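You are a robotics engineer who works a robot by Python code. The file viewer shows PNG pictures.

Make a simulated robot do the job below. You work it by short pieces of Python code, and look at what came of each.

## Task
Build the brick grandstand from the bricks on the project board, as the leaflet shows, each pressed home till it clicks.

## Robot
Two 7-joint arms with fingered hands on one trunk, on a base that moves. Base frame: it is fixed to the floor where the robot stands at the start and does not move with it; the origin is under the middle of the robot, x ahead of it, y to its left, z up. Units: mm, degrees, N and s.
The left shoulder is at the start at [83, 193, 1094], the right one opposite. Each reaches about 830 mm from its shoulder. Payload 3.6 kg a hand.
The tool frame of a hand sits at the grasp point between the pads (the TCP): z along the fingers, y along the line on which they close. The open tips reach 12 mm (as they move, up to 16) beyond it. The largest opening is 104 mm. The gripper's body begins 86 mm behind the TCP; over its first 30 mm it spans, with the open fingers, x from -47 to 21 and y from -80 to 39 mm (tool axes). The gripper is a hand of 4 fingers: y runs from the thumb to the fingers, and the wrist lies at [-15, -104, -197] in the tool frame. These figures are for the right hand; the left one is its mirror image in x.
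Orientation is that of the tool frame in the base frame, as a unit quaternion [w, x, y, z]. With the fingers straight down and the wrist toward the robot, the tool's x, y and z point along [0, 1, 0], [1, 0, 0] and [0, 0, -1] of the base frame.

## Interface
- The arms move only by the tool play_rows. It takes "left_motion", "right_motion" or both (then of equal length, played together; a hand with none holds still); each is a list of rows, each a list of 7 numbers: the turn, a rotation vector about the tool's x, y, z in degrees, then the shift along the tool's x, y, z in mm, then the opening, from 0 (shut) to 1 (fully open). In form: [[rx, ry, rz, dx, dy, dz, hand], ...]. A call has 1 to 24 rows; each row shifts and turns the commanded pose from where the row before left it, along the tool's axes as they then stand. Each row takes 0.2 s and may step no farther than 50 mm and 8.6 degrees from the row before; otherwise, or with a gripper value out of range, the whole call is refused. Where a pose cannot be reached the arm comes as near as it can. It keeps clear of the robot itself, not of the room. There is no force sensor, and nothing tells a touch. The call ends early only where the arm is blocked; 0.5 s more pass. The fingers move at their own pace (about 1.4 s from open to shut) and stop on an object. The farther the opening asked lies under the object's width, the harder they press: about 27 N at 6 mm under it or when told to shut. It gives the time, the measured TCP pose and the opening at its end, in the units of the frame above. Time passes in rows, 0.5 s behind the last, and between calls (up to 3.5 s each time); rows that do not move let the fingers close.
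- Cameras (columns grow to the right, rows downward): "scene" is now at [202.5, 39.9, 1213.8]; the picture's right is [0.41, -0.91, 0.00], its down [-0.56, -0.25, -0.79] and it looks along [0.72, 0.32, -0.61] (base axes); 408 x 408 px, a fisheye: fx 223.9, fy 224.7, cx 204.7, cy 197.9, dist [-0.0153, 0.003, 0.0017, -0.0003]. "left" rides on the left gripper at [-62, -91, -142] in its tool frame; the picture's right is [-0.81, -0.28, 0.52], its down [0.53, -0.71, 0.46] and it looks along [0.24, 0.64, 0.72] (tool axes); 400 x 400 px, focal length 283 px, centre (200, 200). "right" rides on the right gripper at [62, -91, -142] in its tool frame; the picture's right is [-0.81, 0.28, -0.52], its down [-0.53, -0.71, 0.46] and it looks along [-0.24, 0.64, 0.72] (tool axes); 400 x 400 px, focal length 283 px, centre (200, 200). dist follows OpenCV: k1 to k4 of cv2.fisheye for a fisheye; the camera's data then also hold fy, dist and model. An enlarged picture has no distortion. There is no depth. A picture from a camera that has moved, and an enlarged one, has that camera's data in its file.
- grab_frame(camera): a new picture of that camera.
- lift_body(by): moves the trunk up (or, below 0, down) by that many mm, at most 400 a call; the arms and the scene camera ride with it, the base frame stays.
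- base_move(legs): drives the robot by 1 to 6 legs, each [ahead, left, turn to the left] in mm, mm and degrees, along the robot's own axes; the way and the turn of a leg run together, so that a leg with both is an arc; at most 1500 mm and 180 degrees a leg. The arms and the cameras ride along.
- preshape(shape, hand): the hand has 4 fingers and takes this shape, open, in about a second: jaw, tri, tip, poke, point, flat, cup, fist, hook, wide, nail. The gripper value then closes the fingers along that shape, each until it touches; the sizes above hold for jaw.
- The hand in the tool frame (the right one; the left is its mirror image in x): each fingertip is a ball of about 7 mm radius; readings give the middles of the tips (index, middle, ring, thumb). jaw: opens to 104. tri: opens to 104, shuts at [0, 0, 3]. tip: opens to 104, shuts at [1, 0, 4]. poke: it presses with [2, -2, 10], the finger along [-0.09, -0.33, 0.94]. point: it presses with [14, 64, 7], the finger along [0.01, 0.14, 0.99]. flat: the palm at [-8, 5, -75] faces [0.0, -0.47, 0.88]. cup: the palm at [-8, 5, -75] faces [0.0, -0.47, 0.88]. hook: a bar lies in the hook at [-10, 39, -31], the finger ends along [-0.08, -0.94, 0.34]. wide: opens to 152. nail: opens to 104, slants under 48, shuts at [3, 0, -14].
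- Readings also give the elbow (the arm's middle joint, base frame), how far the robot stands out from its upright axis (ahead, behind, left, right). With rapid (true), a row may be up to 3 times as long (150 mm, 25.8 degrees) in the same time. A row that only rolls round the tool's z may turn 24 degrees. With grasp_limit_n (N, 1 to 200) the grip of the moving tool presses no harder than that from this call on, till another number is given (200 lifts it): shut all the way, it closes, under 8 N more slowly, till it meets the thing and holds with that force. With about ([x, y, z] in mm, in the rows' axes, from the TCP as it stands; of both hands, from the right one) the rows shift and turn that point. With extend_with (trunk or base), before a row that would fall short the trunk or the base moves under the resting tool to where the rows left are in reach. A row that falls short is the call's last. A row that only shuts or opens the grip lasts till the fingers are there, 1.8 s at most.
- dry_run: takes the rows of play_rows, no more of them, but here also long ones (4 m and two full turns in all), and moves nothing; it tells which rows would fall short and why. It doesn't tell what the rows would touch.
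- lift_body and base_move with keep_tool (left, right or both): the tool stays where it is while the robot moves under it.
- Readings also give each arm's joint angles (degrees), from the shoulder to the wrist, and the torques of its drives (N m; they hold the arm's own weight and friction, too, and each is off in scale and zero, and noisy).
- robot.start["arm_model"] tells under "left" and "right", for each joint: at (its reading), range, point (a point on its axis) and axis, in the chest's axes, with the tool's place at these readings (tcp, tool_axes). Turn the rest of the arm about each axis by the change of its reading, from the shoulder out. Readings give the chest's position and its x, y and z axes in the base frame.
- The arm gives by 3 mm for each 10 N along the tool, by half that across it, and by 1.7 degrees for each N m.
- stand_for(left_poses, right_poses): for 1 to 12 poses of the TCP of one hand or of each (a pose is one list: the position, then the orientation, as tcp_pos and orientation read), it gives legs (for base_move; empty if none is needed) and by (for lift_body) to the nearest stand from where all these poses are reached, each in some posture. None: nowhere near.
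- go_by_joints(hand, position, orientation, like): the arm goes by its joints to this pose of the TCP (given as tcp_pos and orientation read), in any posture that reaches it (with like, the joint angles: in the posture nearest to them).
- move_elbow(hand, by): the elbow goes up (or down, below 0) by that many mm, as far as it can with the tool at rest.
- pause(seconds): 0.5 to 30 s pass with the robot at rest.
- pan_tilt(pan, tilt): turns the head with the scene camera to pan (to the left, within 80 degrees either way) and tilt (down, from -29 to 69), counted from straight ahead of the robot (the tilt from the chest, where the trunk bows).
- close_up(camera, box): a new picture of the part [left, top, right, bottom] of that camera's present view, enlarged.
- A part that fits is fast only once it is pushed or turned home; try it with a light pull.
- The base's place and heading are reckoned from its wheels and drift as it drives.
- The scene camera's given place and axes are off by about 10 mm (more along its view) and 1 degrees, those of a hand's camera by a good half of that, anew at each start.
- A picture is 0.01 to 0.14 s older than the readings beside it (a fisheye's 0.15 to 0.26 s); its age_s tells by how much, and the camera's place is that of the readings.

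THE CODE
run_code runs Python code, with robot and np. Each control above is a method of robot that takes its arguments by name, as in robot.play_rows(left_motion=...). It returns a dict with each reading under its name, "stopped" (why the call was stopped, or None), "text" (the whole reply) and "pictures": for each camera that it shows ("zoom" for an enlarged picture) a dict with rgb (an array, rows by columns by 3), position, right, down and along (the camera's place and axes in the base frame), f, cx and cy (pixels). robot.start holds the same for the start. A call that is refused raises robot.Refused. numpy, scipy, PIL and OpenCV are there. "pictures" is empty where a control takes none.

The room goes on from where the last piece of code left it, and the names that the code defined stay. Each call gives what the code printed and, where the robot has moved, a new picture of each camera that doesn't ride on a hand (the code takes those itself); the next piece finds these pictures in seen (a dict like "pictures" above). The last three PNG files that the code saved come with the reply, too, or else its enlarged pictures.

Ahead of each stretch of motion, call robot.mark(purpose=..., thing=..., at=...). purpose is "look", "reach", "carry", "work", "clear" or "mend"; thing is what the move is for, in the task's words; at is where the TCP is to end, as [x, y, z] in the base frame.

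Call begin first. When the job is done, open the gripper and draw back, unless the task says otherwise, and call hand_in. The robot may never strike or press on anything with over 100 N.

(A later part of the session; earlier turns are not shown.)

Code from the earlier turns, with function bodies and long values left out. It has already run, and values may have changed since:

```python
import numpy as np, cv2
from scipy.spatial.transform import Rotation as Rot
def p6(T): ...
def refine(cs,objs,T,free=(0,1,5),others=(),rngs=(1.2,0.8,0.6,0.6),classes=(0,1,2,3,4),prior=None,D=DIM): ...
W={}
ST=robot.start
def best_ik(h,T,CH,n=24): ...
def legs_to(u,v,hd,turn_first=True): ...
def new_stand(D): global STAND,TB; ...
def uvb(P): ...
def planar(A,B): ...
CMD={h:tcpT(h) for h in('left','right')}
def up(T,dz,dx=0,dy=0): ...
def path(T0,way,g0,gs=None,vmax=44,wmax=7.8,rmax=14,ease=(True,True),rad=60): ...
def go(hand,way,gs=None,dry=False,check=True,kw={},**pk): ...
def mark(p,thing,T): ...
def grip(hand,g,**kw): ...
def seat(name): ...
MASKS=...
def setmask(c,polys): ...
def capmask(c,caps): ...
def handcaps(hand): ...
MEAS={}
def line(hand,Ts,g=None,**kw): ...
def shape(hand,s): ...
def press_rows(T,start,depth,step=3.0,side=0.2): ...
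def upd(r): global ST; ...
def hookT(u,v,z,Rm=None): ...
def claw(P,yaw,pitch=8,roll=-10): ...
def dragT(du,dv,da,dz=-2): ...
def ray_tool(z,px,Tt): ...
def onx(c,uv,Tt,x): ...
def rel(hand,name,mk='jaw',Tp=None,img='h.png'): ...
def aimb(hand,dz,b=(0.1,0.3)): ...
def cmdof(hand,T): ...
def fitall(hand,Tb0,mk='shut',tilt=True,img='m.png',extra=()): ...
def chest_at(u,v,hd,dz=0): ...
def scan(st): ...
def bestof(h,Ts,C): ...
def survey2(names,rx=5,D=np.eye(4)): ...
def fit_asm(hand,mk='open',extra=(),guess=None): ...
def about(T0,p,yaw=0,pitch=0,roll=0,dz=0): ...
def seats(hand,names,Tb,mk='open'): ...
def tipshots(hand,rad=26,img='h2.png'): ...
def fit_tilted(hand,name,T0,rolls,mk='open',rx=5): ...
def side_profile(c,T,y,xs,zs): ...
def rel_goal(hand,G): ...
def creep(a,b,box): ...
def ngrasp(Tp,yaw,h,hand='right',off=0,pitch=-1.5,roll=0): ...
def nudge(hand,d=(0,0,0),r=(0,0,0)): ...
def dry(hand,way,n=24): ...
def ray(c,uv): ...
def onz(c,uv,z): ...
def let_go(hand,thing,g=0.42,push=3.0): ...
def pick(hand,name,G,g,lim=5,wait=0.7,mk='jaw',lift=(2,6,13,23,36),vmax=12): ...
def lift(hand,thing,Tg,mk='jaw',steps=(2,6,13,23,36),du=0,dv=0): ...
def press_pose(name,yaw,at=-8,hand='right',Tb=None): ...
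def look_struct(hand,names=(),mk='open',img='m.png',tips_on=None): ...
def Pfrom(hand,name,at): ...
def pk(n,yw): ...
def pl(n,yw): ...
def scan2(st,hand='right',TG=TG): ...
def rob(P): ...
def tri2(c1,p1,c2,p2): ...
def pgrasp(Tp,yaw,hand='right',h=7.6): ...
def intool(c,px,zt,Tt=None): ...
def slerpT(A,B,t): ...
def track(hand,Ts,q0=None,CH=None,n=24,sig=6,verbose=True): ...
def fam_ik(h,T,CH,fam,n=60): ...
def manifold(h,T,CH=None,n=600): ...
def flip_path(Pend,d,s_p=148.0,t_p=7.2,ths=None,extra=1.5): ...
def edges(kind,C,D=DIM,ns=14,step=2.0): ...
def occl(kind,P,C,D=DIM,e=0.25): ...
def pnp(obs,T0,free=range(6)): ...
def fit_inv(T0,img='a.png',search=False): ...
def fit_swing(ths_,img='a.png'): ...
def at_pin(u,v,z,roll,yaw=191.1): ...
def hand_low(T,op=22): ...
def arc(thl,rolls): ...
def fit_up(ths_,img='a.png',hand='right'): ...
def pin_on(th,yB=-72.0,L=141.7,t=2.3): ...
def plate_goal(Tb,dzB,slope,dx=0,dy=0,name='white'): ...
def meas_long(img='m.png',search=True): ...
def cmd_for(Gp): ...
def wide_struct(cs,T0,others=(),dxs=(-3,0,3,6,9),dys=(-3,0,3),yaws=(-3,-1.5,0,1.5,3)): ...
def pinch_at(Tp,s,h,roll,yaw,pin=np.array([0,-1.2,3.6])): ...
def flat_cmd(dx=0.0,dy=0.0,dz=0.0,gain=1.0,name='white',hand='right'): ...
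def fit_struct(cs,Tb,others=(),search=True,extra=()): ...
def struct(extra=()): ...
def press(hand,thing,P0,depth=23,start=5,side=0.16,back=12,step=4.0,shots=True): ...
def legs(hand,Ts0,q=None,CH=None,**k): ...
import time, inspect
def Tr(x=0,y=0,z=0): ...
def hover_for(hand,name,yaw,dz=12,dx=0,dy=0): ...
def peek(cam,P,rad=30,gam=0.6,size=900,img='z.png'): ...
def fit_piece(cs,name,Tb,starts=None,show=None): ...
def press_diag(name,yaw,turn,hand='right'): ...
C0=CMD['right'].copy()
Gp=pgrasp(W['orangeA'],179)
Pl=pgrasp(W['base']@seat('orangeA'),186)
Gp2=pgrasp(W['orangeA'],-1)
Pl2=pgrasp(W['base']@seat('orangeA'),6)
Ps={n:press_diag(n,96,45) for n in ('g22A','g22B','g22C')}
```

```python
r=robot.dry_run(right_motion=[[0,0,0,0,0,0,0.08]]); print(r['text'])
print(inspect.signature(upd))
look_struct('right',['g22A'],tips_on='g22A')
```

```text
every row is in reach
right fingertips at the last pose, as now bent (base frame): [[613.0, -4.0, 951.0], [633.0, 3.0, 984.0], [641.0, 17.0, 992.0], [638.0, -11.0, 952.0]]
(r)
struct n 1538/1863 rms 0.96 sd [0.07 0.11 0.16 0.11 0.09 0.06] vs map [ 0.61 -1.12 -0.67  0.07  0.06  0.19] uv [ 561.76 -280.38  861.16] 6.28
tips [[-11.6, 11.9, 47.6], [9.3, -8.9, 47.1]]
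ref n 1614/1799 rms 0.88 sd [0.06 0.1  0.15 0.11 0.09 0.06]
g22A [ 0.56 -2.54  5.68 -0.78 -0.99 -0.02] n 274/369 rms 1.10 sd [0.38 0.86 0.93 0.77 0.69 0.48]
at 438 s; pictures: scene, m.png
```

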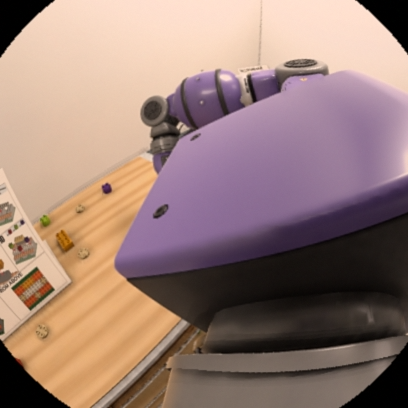

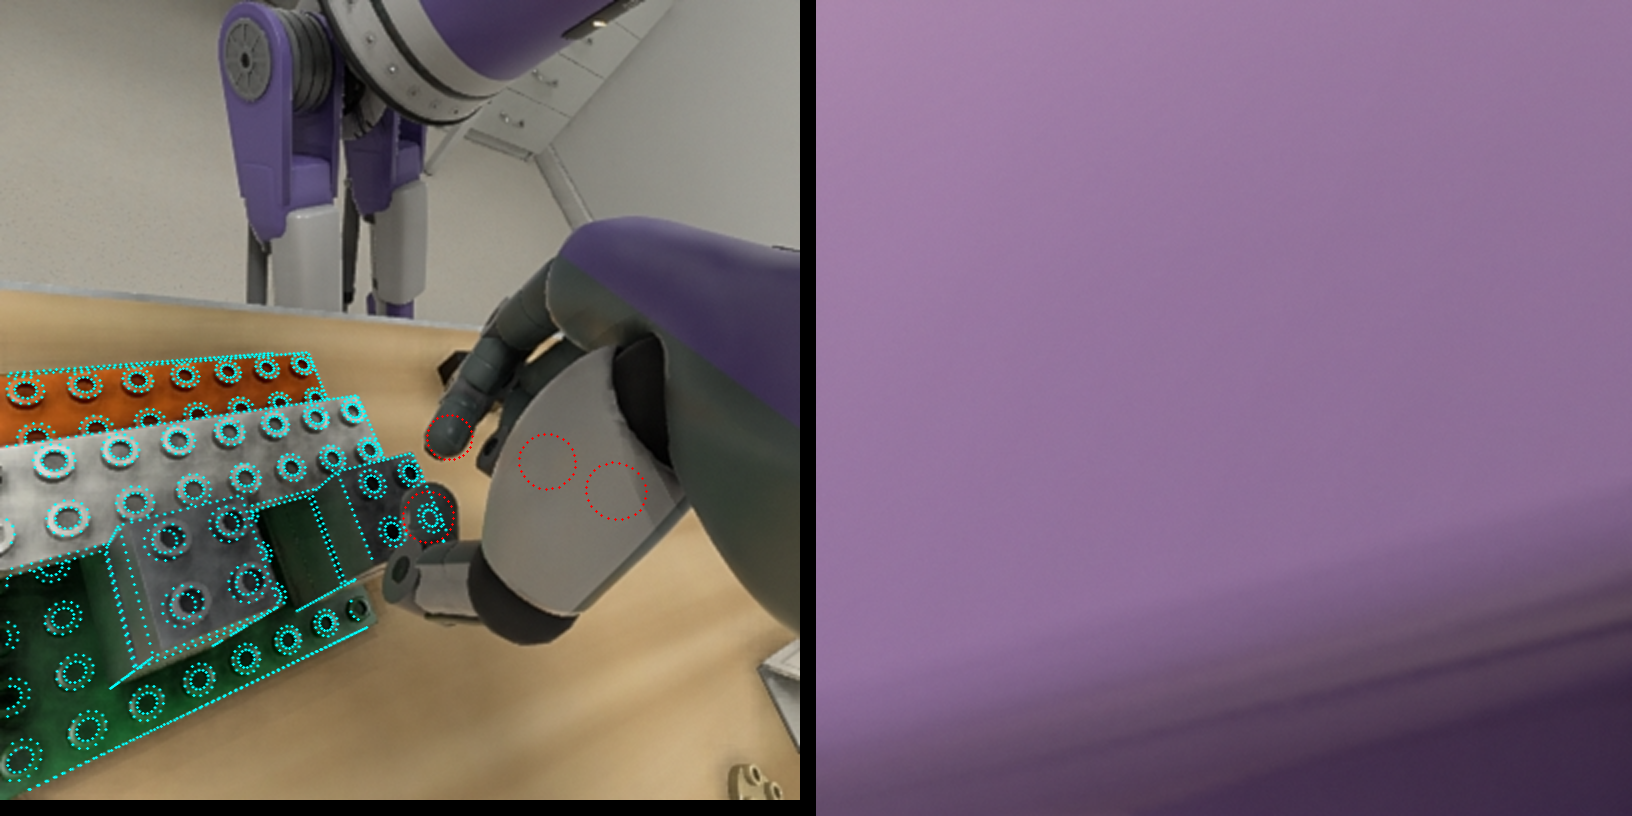

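```python
grip('right',0.08,grasp_limit_n=1)
Pa=Pfrom('right','g22A',(32,64)); Pb=Pfrom('right','g22A',(0,0))
print(np.round(uvb(Pa[:3,3]),1),np.round(uvb(Pb[:3,3]),1),np.round(uvb(Ps['g22A'][:3,3]),1),np.round(uvb(CMD['right'][:3,3]),1))
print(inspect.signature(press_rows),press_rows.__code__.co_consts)
```

```text
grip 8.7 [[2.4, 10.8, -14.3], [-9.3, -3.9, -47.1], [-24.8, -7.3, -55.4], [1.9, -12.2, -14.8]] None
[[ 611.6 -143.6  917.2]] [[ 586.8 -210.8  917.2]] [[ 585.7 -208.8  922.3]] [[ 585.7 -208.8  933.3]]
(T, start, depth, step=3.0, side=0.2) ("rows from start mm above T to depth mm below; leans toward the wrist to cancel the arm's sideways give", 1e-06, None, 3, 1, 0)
at 439 s; pictures: scene
```

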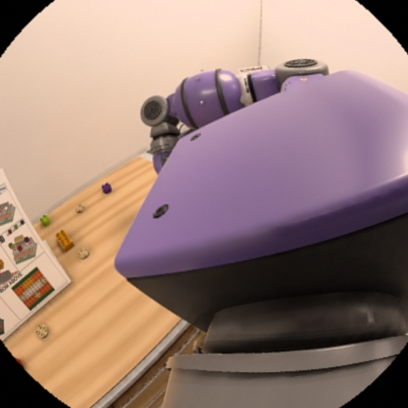

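```python
press('right','grey 2x2 brick',Pb,depth=20,start=6)
look_struct('right',[],tips_on='g22A')
```

```text
right t 440.5 uv [ 587.79 -209.88  919.3 ] meas-cmd(tool) [ -1.32   3.75 -22.14  -0.04   0.12   0.02] w 15.1 q [86.2, 107.9, -78.7, 105.3, 128.6, -89.6, -123.6] elb [ 428. -353. 1210.] chest z 1180.2
force(tool) [ -1.2   8.8 -46.6] tips [[4.8, 11.8, -17.7], [3.2, -10.1, -20.1]]
struct n 1534/1871 rms 0.98 sd [0.07 0.11 0.16 0.11 0.09 0.06] vs map [ 1.78 -0.48 -1.05 -0.02  0.06  0.14] uv [ 562.86 -279.62  860.78] 6.22
tips [[-10.6, 9.0, 42.5], [6.8, -8.1, 42.3]]
at 442 s; pictures: scene, p.png, m.png
```

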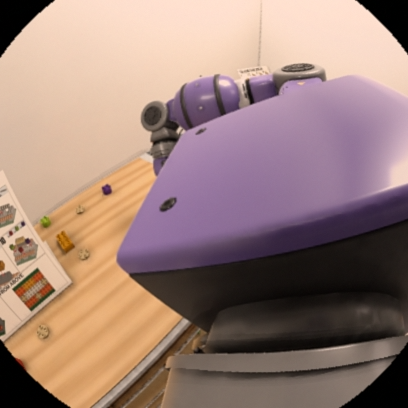

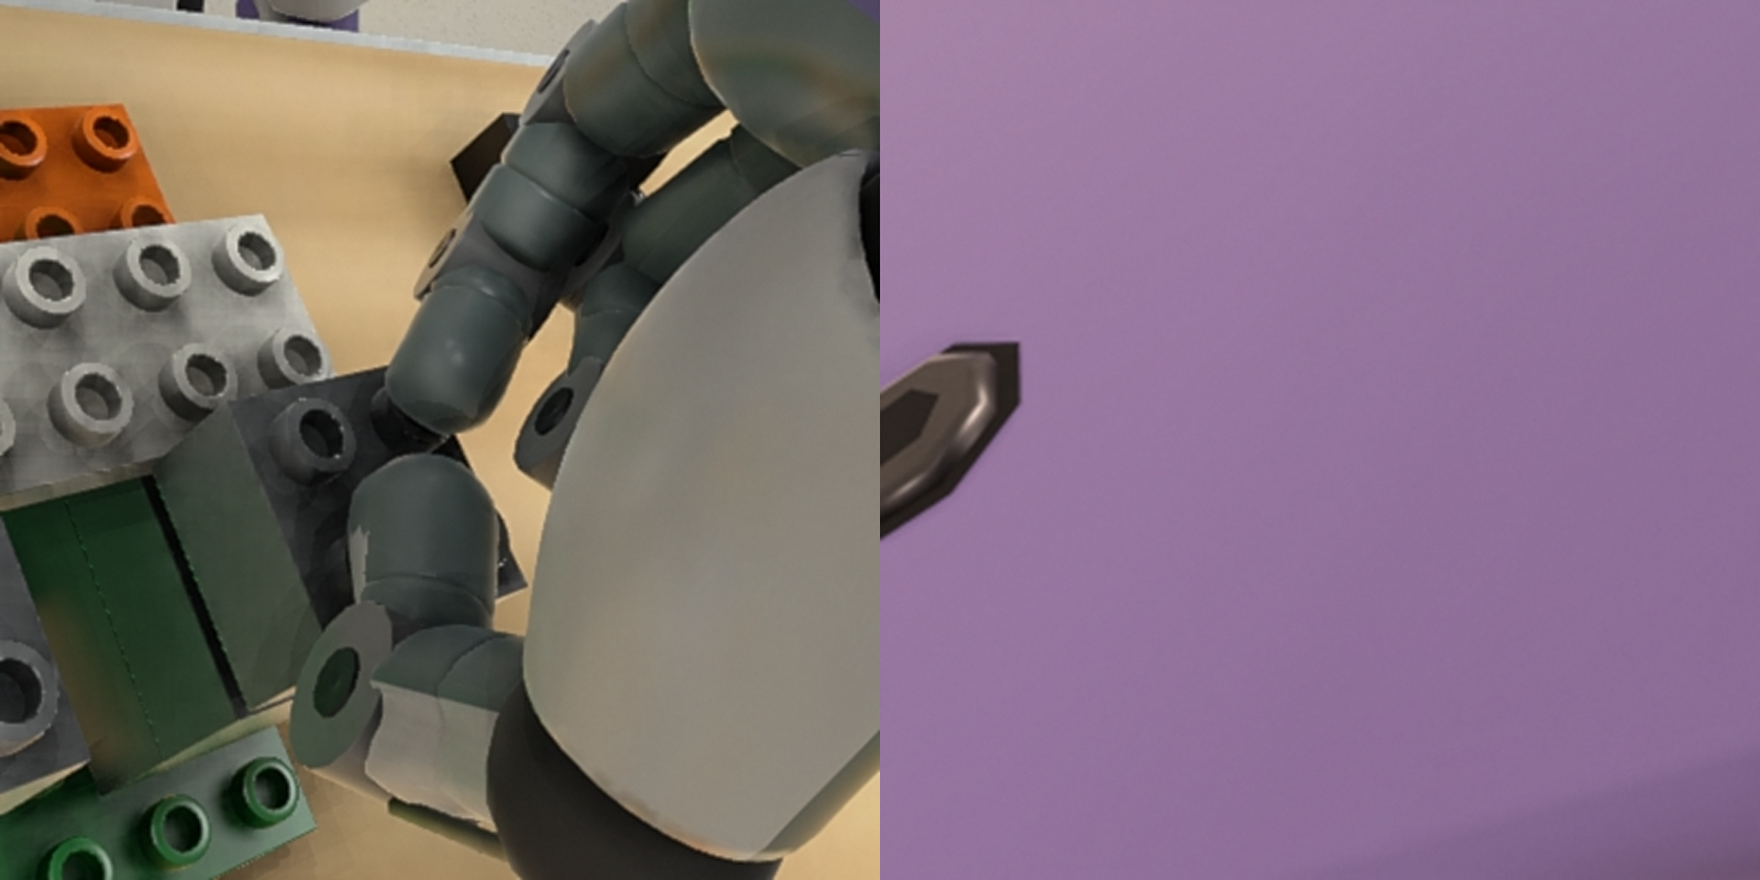

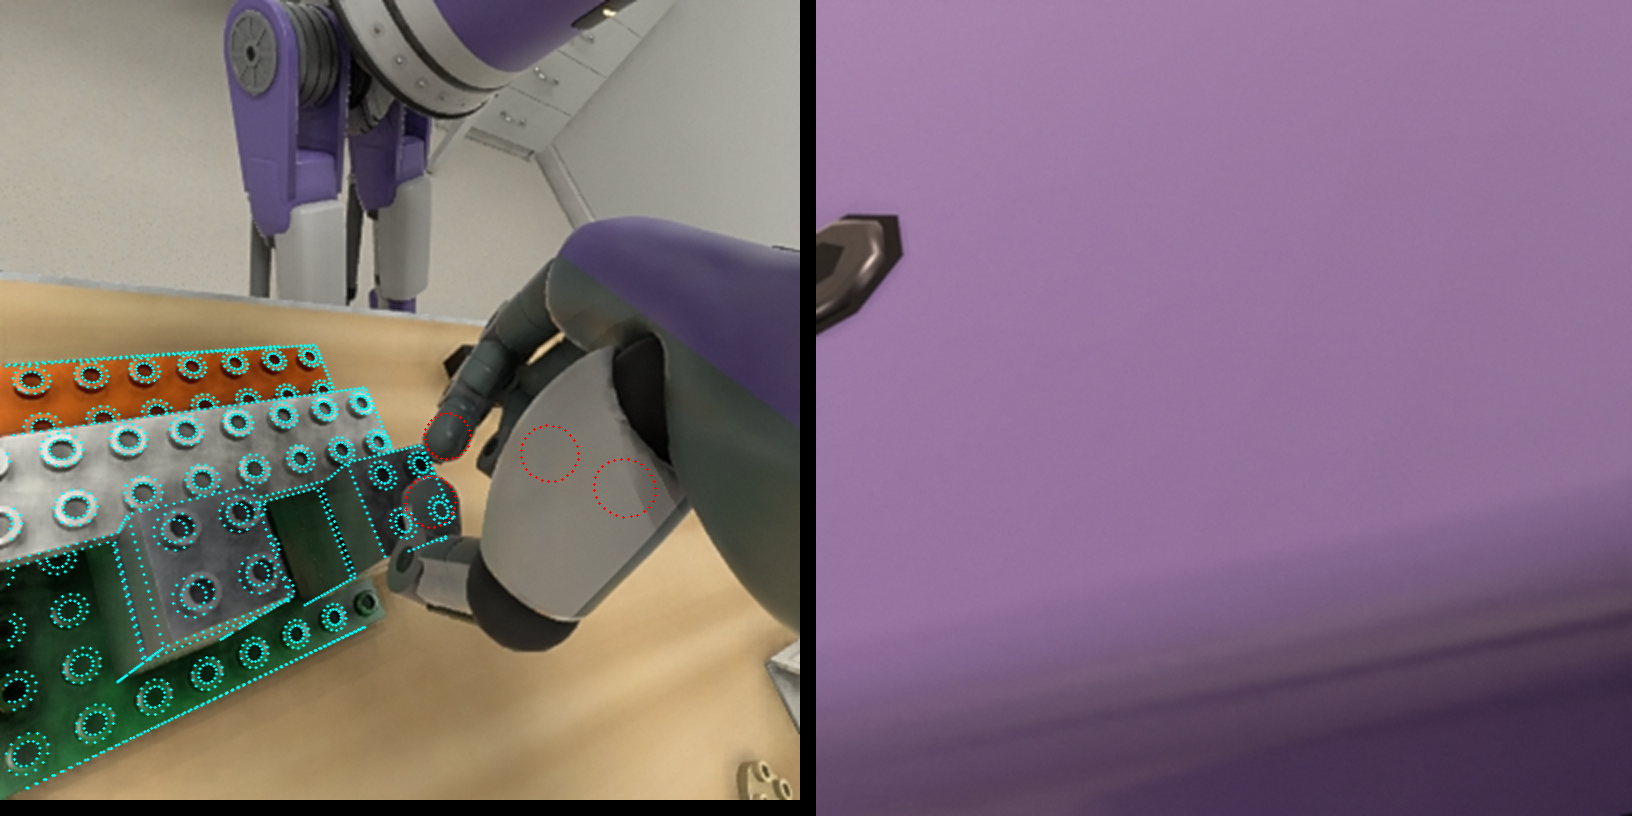

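```python
Pw=(MEAS['Tb']@seat('g22A'))
c,im=peek('right',(Pw@np.array([0,-8,8,1]))[:3],32,gam=0.55)
T=fit_piece([c],'g22A',MEAS['Tb'],show='z2.png')
```

```text
g22A start (0, 0, 4) err(piece axes) [-0.2   1.12  2.45  1.9  -1.26  0.11] n 158/228 rms 0.98 sd [0.26 0.57 0.63 0.63 0.61 0.41]
at 442 s; pictures: z.png, z2.png
```

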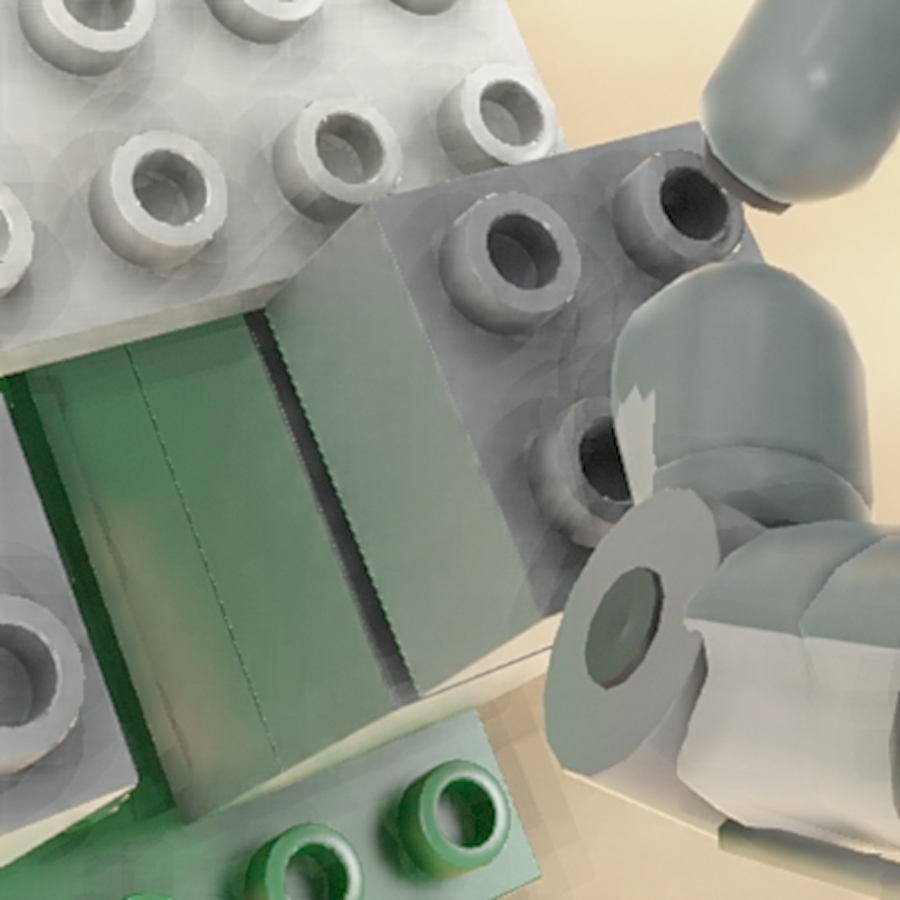

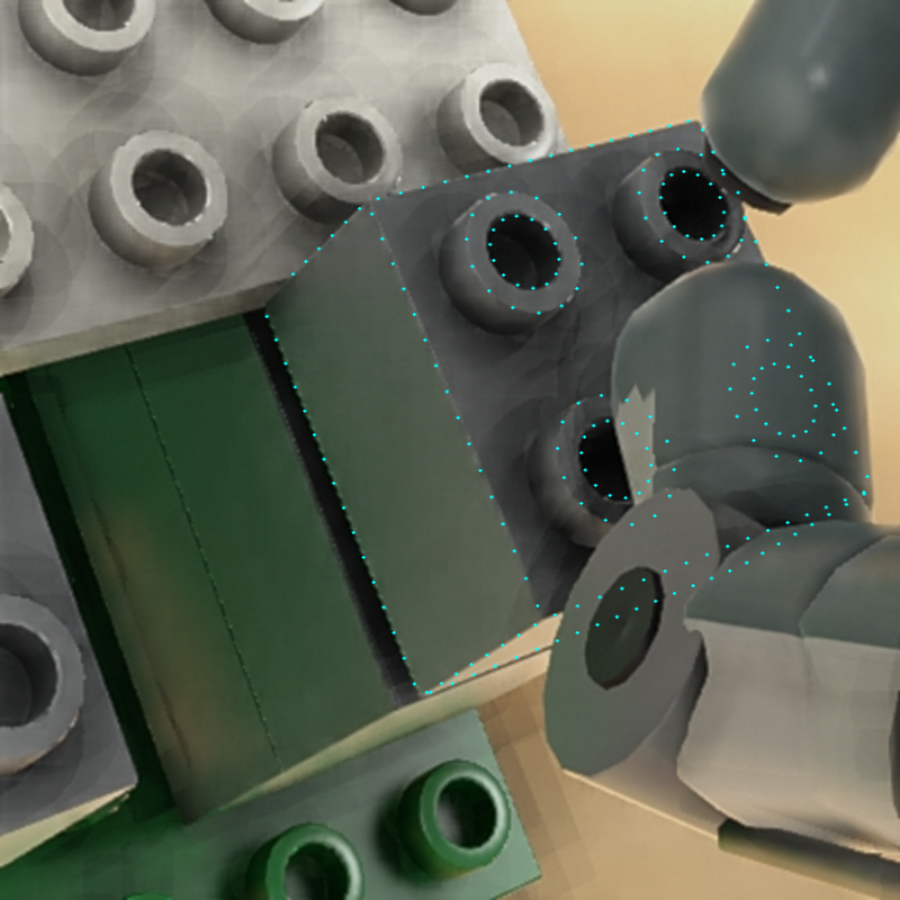

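```python
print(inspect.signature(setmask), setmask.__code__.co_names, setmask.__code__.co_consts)
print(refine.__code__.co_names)
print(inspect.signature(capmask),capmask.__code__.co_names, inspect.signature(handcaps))
print(MASKS.keys(), type(MASKS['open']))
print(c['rgb'].shape)
```

```text
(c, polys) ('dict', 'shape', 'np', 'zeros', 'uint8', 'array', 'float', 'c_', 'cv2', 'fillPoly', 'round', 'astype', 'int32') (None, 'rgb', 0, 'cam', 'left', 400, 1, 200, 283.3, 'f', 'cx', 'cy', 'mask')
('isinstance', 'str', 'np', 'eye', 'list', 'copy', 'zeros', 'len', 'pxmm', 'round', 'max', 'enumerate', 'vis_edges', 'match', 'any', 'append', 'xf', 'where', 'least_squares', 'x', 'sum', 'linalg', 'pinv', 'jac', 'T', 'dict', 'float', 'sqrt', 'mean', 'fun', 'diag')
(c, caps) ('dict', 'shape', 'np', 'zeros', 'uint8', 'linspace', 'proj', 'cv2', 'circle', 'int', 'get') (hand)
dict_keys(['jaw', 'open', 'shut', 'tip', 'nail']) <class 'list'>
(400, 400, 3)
at 442 s; pictures: none, as the robot has not moved
```

```python
def polymask(c,polys,size=900):
    m=np.zeros(c['rgb'].shape[:2],np.uint8); s=c['rgb'].shape[0]/size
    for p in polys: cv2.fillPoly(m,[np.round(np.array(p)*s).astype(np.int32)],1)
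    c=dict(c); c['mask']=m; return c
cm=setmask(c,MASKS['nail']); print(cm['mask'].dtype,cm['mask'].max(),cm['mask'].mean())
c2=polymask(c,[[(600,380),(620,310),(690,255),(790,255),(880,380),(900,500),(900,900),(720,860),(545,780),(535,640),(600,530),(625,500)],[(695,130),(690,80),(740,0),(900,0),(900,160),(790,222),(725,195)]])
T=fit_piece([c2],'g22A',MEAS['Tb'],show='z2.png')
T2=fit_piece([c2],'g24B',MEAS['Tb'],starts=[(0,0,0)])
T3=fit_piece([c2],'white',MEAS['Tb'],starts=[(0,0,0)])
```

```text
bool True 0.2457375
g22A start (0, 0, 2.5) err(piece axes) [-0.2   1.14  2.42  1.98 -1.3   0.12] n 156/226 rms 0.95 sd [0.25 0.56 0.62 0.61 0.59 0.41]
x need at least one array to concatenate
Traceback (most recent call last):
  File "code322", line 8, in <module>
    T2=fit_piece([c2],'g24B',MEAS['Tb'],starts=[(0,0,0)])
  File "code311", line 15, in fit_piece
    _,T,info,st=best
    ^^^^^^^^^^^
TypeError: cannot unpack non-iterable NoneType object
at 442 s; pictures: z2.png
```

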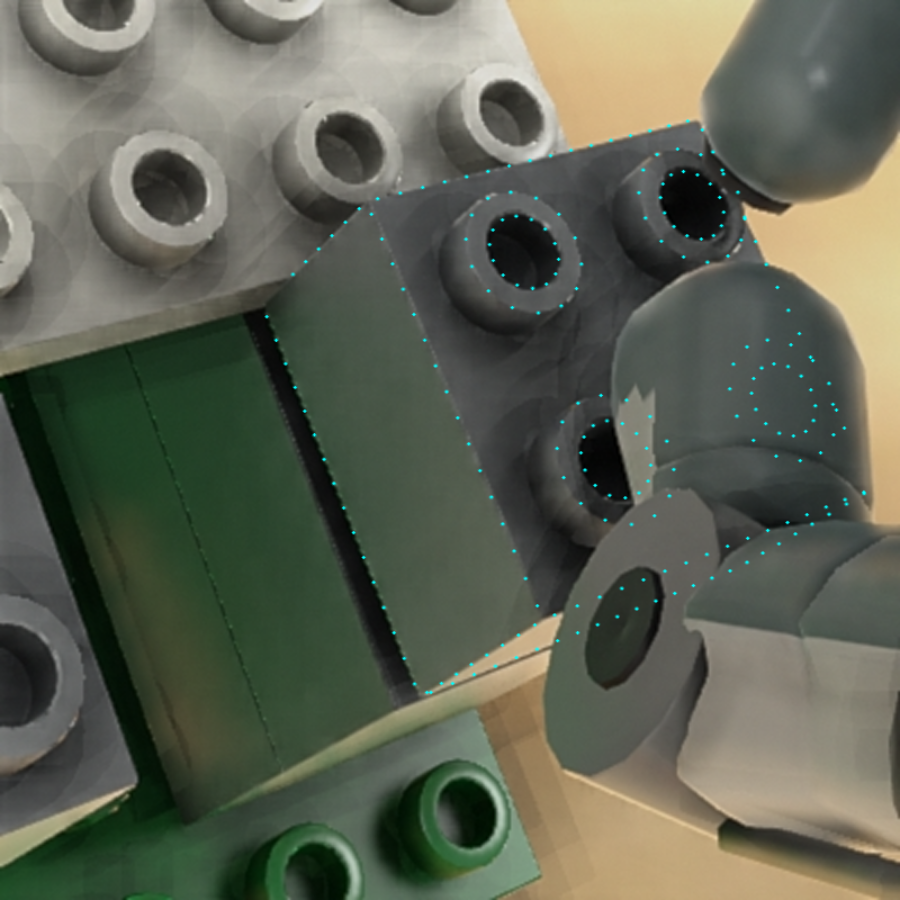

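```python
W['base']=MEAS['Tb'].copy() if False else W['base']
Pc=Pfrom('right','g22C',(0,0))
mark('reach','grey 2x2 brick',up(Pc,12))
go('right',[up(CMD['right'],6),up(Pc,18),up(Pc,12)],vmax=30)
look_struct('right',[],mk='nail',tips_on='g22C')
Pw=(MEAS['Tb']@seat('g22C'))
c,im=peek('right',(Pw@np.array([0,-8,8,1]))[:3],32,gam=0.55)
T=fit_piece([setmask(c,MASKS['nail'])],'g22C',MEAS['Tb'])
```

```text
8 rows: every row is in reach
right t 443.5 uv [ 603.69 -338.11  934.2 ] meas-cmd(tool) [-0.84 -0.61 -4.1   0.19  0.   -0.3 ] w 9.2 q [88.0, 107.9, -82.1, 80.2, 125.0, -103.7, -144.7] elb [ 424. -354. 1209.] chest z 1183.5
struct n 863/1002 rms 0.93 sd [0.15 0.19 0.25 0.1  0.08 0.07] vs map [ 2.25 -2.41 -2.71 -0.16  0.    0.02] uv [ 563.53 -281.49  859.12] 6.11
tips [[-9.2, 8.6, 45.0], [8.2, -8.5, 44.8]]
g22C start (0, -1.5, 4) err(piece axes) [-0.23 -0.12  2.89  0.19 -0.05  1.23] n 157/210 rms 1.10 sd [0.34 0.63 0.73 0.62 0.69 0.45]
at 444 s; pictures: scene, m.png, z.png
```

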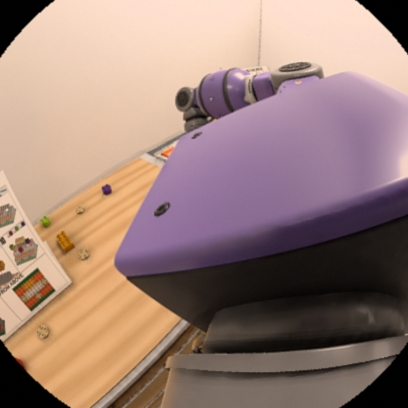

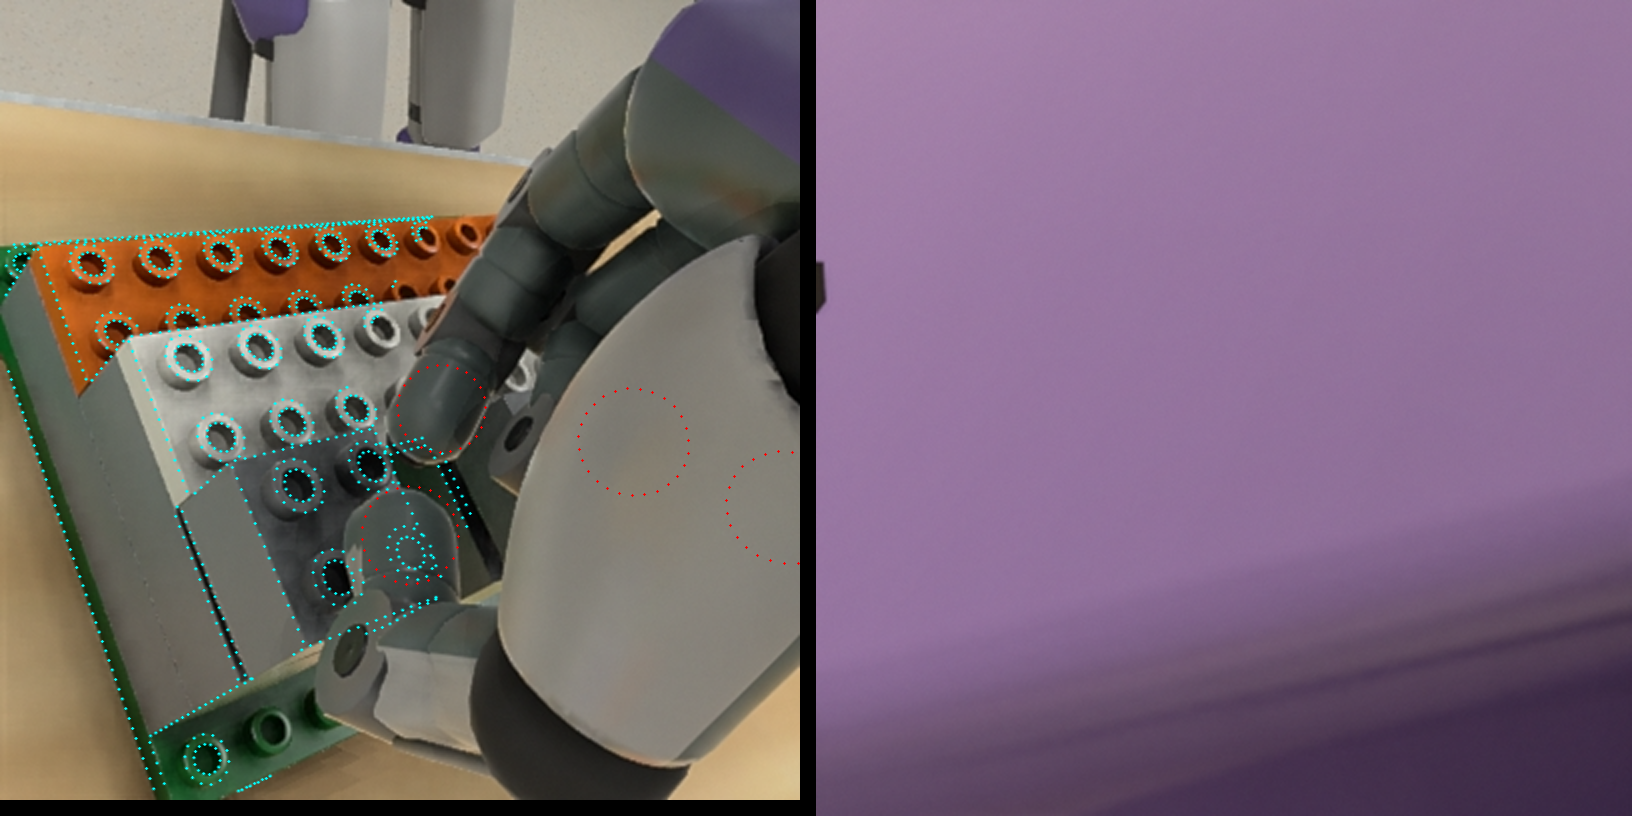

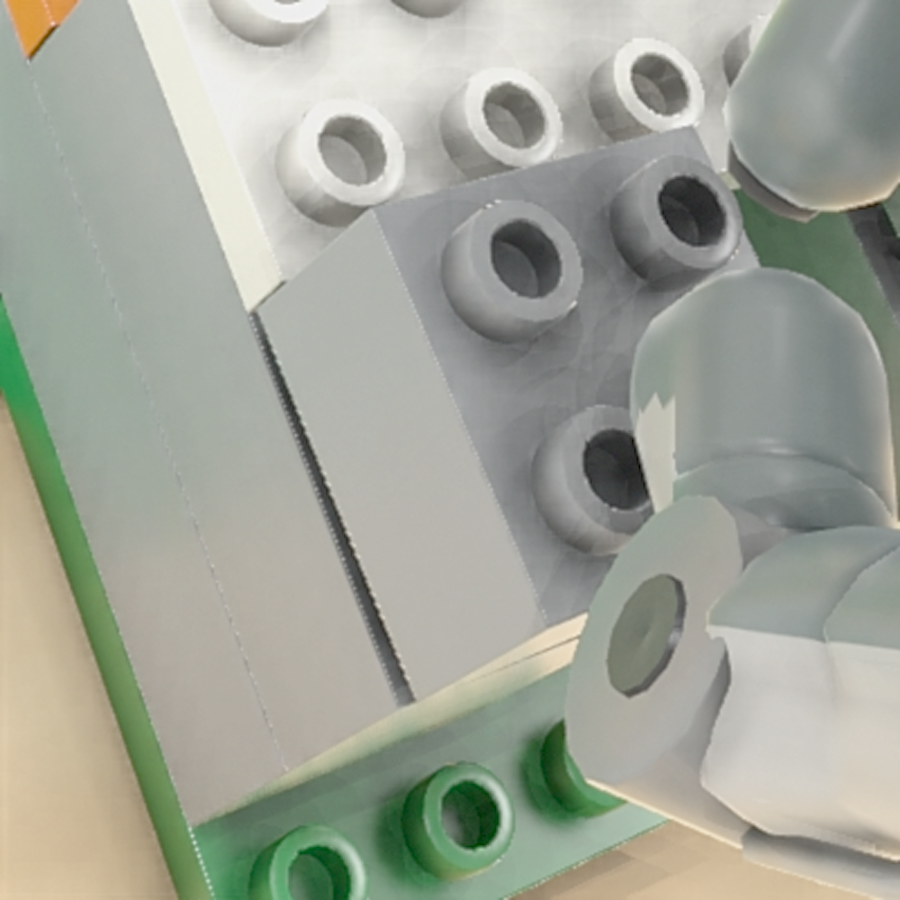

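```python
Pc=Pfrom('right','g22C',(0,0))
press('right','grey 2x2 brick',Pc,depth=19,start=6,side=0.10)
look_struct('right',[],mk='nail',tips_on='g22C')
c,im=peek('right',((MEAS['Tb']@seat('g22C'))@np.array([0,-8,8,1]))[:3],32,gam=0.55)
```

```text
right t 445.4 uv [ 604.2  -335.96  919.9 ] meas-cmd(tool) [ -2.56   3.3  -22.34   0.06   0.18   0.18] w 15.1 q [87.2, 106.3, -84.2, 78.6, 125.4, -101.6, -146.0] elb [ 434. -351. 1208.] chest z 1184.8
force(tool) [ -1.9   5.6 -39.4] tips [[4.3, 11.2, -17.2], [2.6, -9.8, -18.8]]
struct n 793/916 rms 0.85 sd [0.17 0.19 0.24 0.1  0.1  0.07] vs map [ 3.84 -1.99 -1.75 -0.01 -0.09  0.04] uv [ 565.06 -280.9   860.08] 6.13
tips [[-7.9, 8.9, 40.7], [9.7, -7.2, 42.9]]
at 447 s; pictures: scene, p.png, m.png, z.png
```

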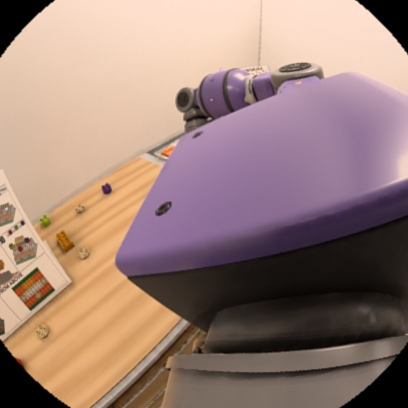

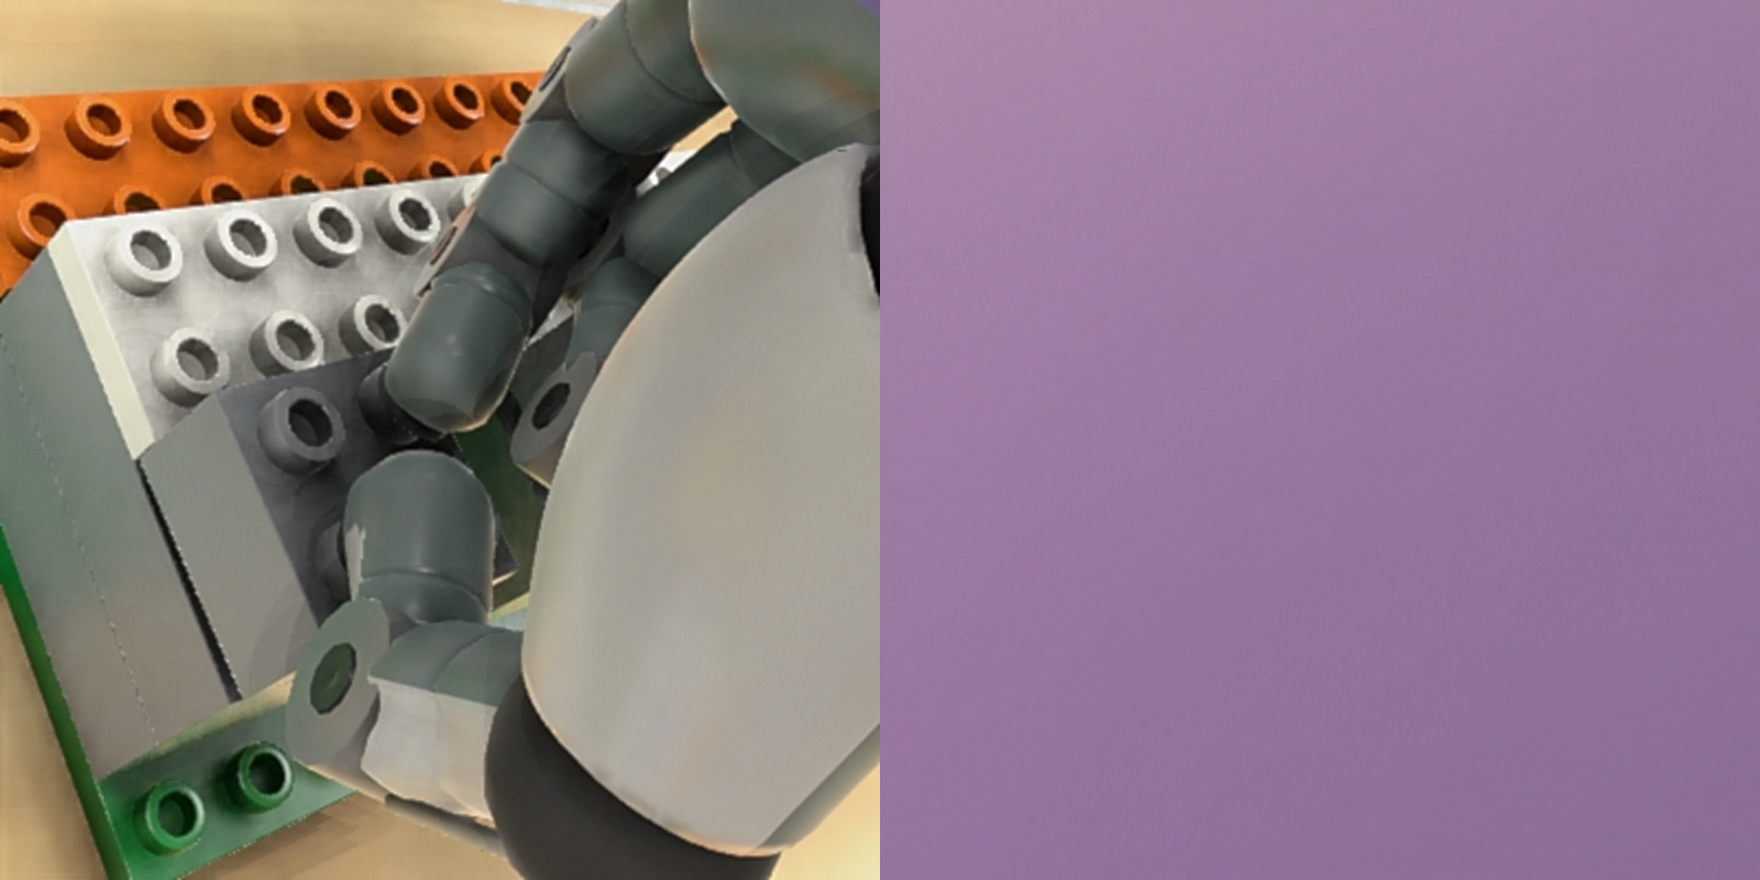

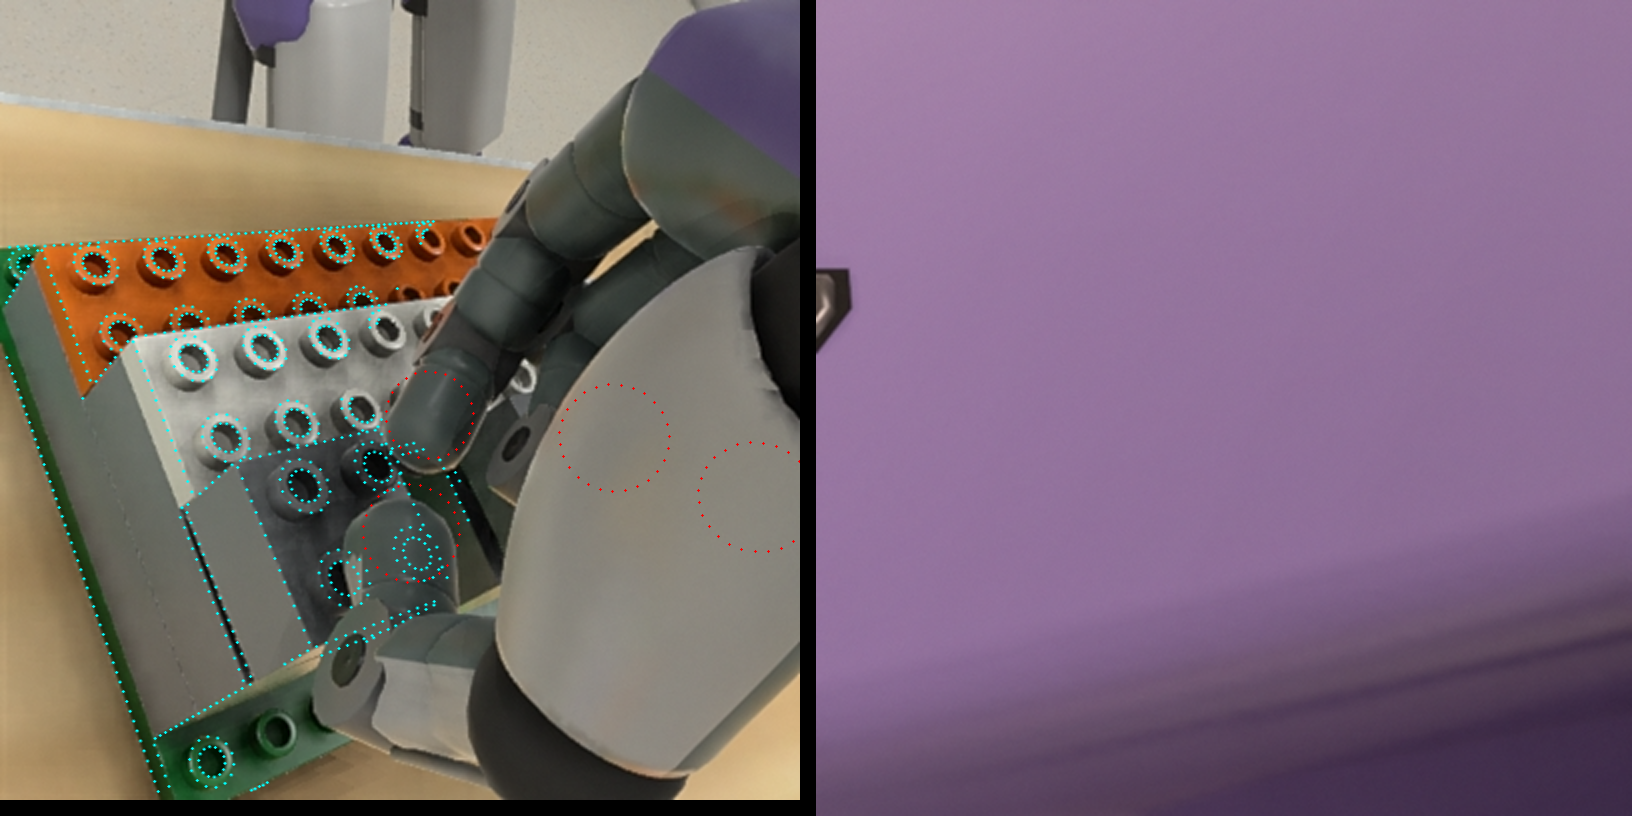

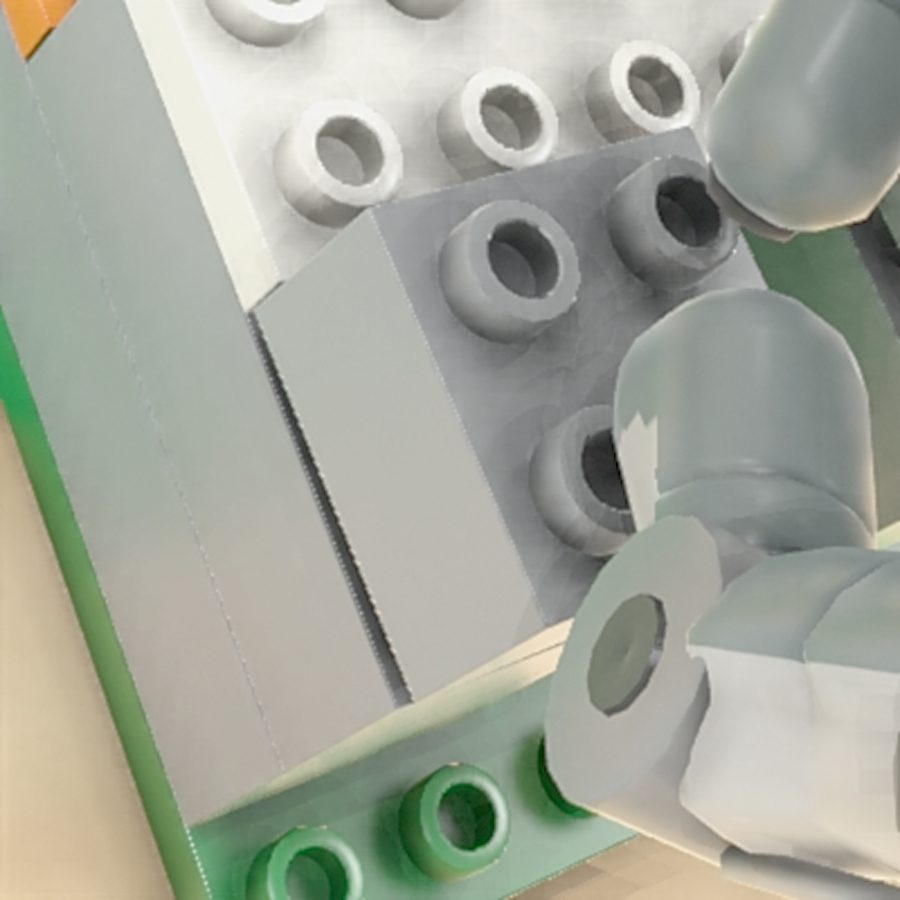

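```python
Pc=Pfrom('right','g22C',(0,0))
print(np.round(uvb(Pc[:3,3]),1))
press('right','grey 2x2 brick',Pc,depth=22.5,start=6,side=0.12)
look_struct('right',[],mk='nail',tips_on='g22C',img=None)
c,im=peek('right',((MEAS['Tb']@seat('g22C'))@np.array([0,-8,8,1]))[:3],32,gam=0.55)
```

```text
[[ 602.3 -339.3  918. ]]
!! stopped in row 9 (right hand): the arm was blocked; the commanded pose is now the measured one ['stopped in row 9 (right hand): the arm was blocked; the commanded pose is now the measured one']
right t 449.6 uv [ 605.33 -339.51  927.1 ] meas-cmd(tool) [ 0.  0. -0. -0. -0.  0.] w 4.6 q [87.9, 107.5, -82.9, 79.3, 125.2, -103.1, -145.5] elb [ 429. -354. 1210.] chest z 1182.0
force(tool) [ 0.4  0.5 -5. ] tips [[2.7, 11.4, -10.8], [2.9, -12.2, -13.0]]
struct n 730/887 rms 0.95 sd [0.17 0.2  0.28 0.12 0.09 0.07] vs map [ 2.53 -1.34 -1.26 -0.14 -0.15  0.15] uv [ 563.7  -280.39  860.56] 6.24
tips [[-12.1, 6.5, 39.3], [6.6, -10.1, 38.6]]
Traceback (most recent call last):
  File "code325", line 4, in <module>
    look_struct('right',[],mk='nail',tips_on='g22C',img=None)
    ~~~~~~~~~~~^^^^^^^^^^^^^^^^^^^^^^^^^^^^^^^^^^^^^^^^^^^^^^
  File "code207", line 16, in look_struct
    mosaic(img,[drawtips(zb,hand,im=draw(zb,absobj(Tb),2)),cv2.resize(z3['rgb'],(816,816),interpolation=cv2.INTER_CUBIC)],2,1.0)
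    ~~~~~~^^^^^^^^^^^^^^^^^^^^^^^^^^^^^^^^^^^^^^^^^^^^^^^^^^^^^^^^^^^^^^^^^^^^^^^^^^^^^^^^^^^^^^^^^^^^^^^^^^^^^^^^^^^^^^^^^^^^^^
  File "code2", line 14, in mosaic
    save(name,M,s)
    ~~~~^^^^^^^^^^
  File "code2", line 7, in save
    im.save(name)
    ~~~~~~~^^^^^^
ValueError: unknown file extension:
at 451 s; pictures: scene, p.png
```

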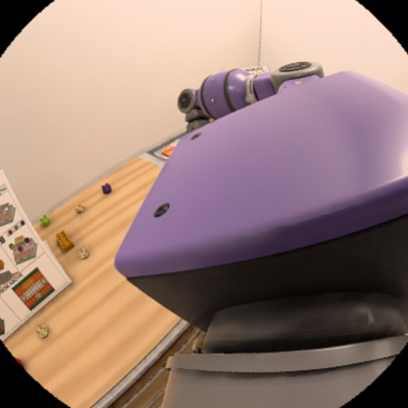

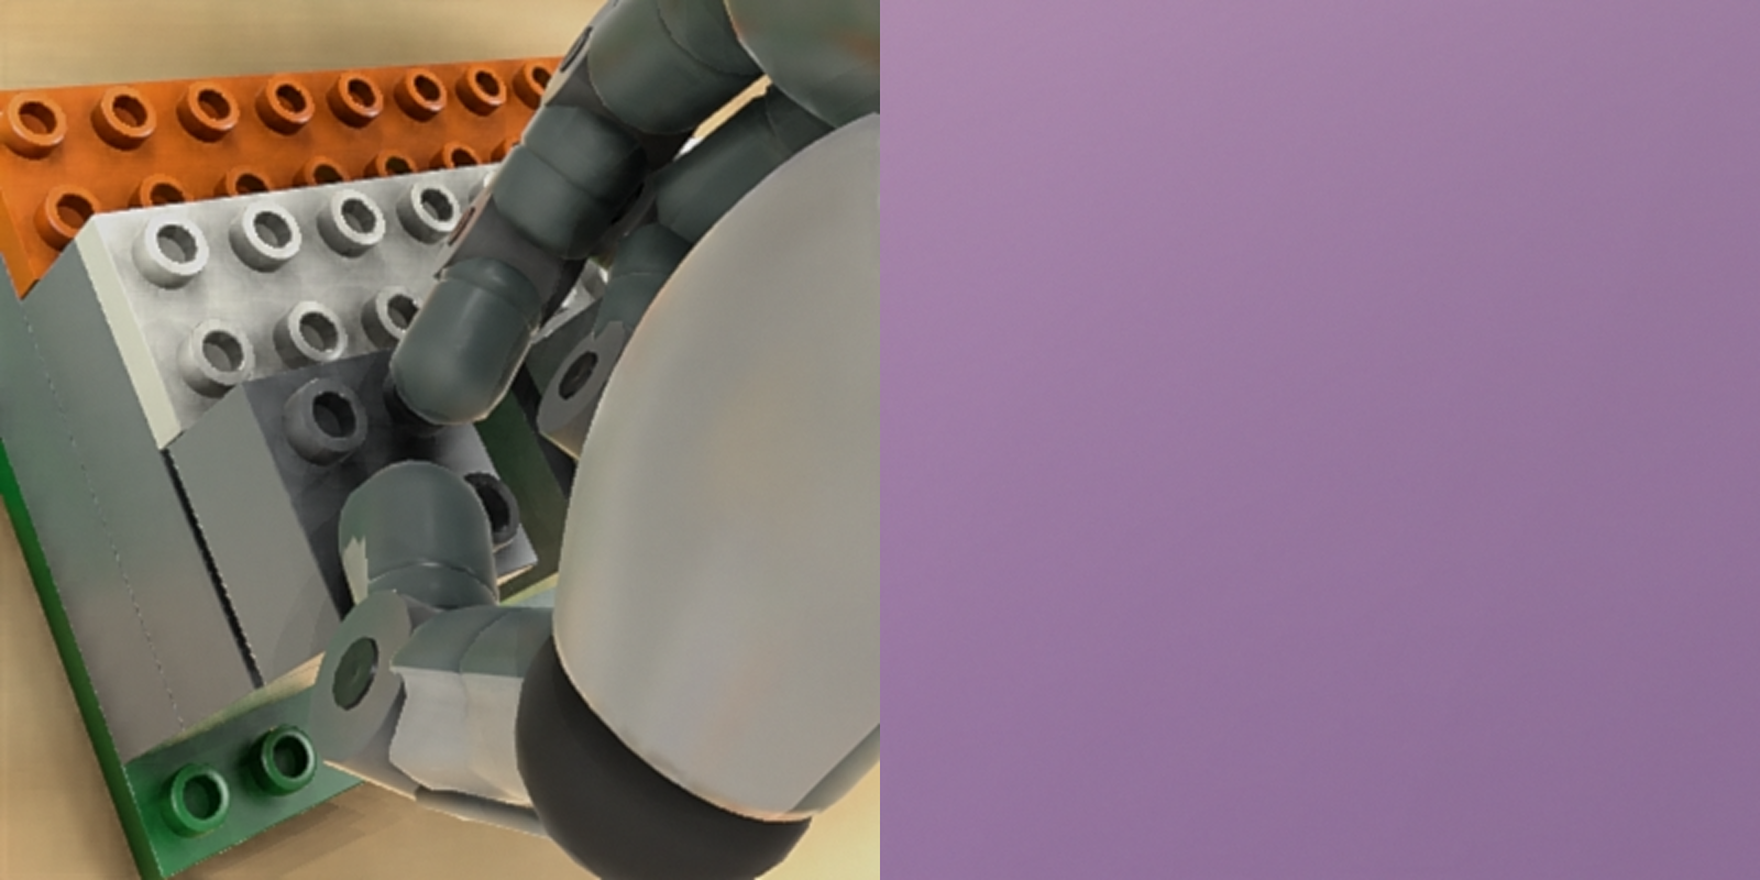

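```python
look_struct('right',[],mk='nail',tips_on='g22C')
def shiftb(T,d,rz=0,about_p=None):
    "T shifted by d in the base plate's axes (and turned about the vertical through about_p)"
    Rb=MEAS['Tb'][:3,:3]; T=T.copy()
    if rz:
        Rz=np.eye(4); Rz[:3,:3]=Rot.from_euler('z',rz,degrees=True).as_matrix()
        p=T[:3,3].copy() if about_p is None else about_p
        T=Tr(*p)@Rz@Tr(*(-p))@T
    T[:3,3]+=Rb@np.array(d,float); return T
Pc=Pfrom('right','g22C',(0,0))
mark('mend','grey 2x2 brick',Pc)
a=shiftb(Pc,(0.5,-1.8,6)); b=shiftb(Pc,(0.5,-1.8,2)); c_=shiftb(Pc,(0.6,-1.9,-0.5))
rows=[a,b,c_]+[shiftb(Pc,(0.6-1.2*t,-1.9+3.6*t,-0.5),rz=-1.5*t) for t in (0.25,0.5,0.75,1.0)]
line('right',rows)
print(ST['right_fingertips'])
c,im=peek('right',((MEAS['Tb']@seat('g22C'))@np.array([0,-8,8,1]))[:3],32,gam=0.55)
```

```text
struct n 732/887 rms 0.97 sd [0.17 0.2  0.28 0.12 0.09 0.07] vs map [ 2.54 -1.35 -1.25 -0.16 -0.17  0.16] uv [ 563.71 -280.4   860.57] 6.25
tips [[-12.1, 6.5, 39.3], [6.6, -10.1, 38.6]]
right t 452.5 uv [ 602.81 -335.71  923.4 ] meas-cmd(tool) [ 0.91  0.93 -1.49 -0.13  0.09 -0.24] w 8.6 q [87.6, 107.6, -83.5, 80.0, 126.2, -101.7, -144.6] elb [ 426. -354. 1208.] chest z 1182.0
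[[3.1, 11.2, -14.6], [-7.2, -4.0, -46.7], [-24.6, -6.5, -54.6], [2.9, -10.6, -15.6]]
at 453 s; pictures: scene, m.png, z.png
```

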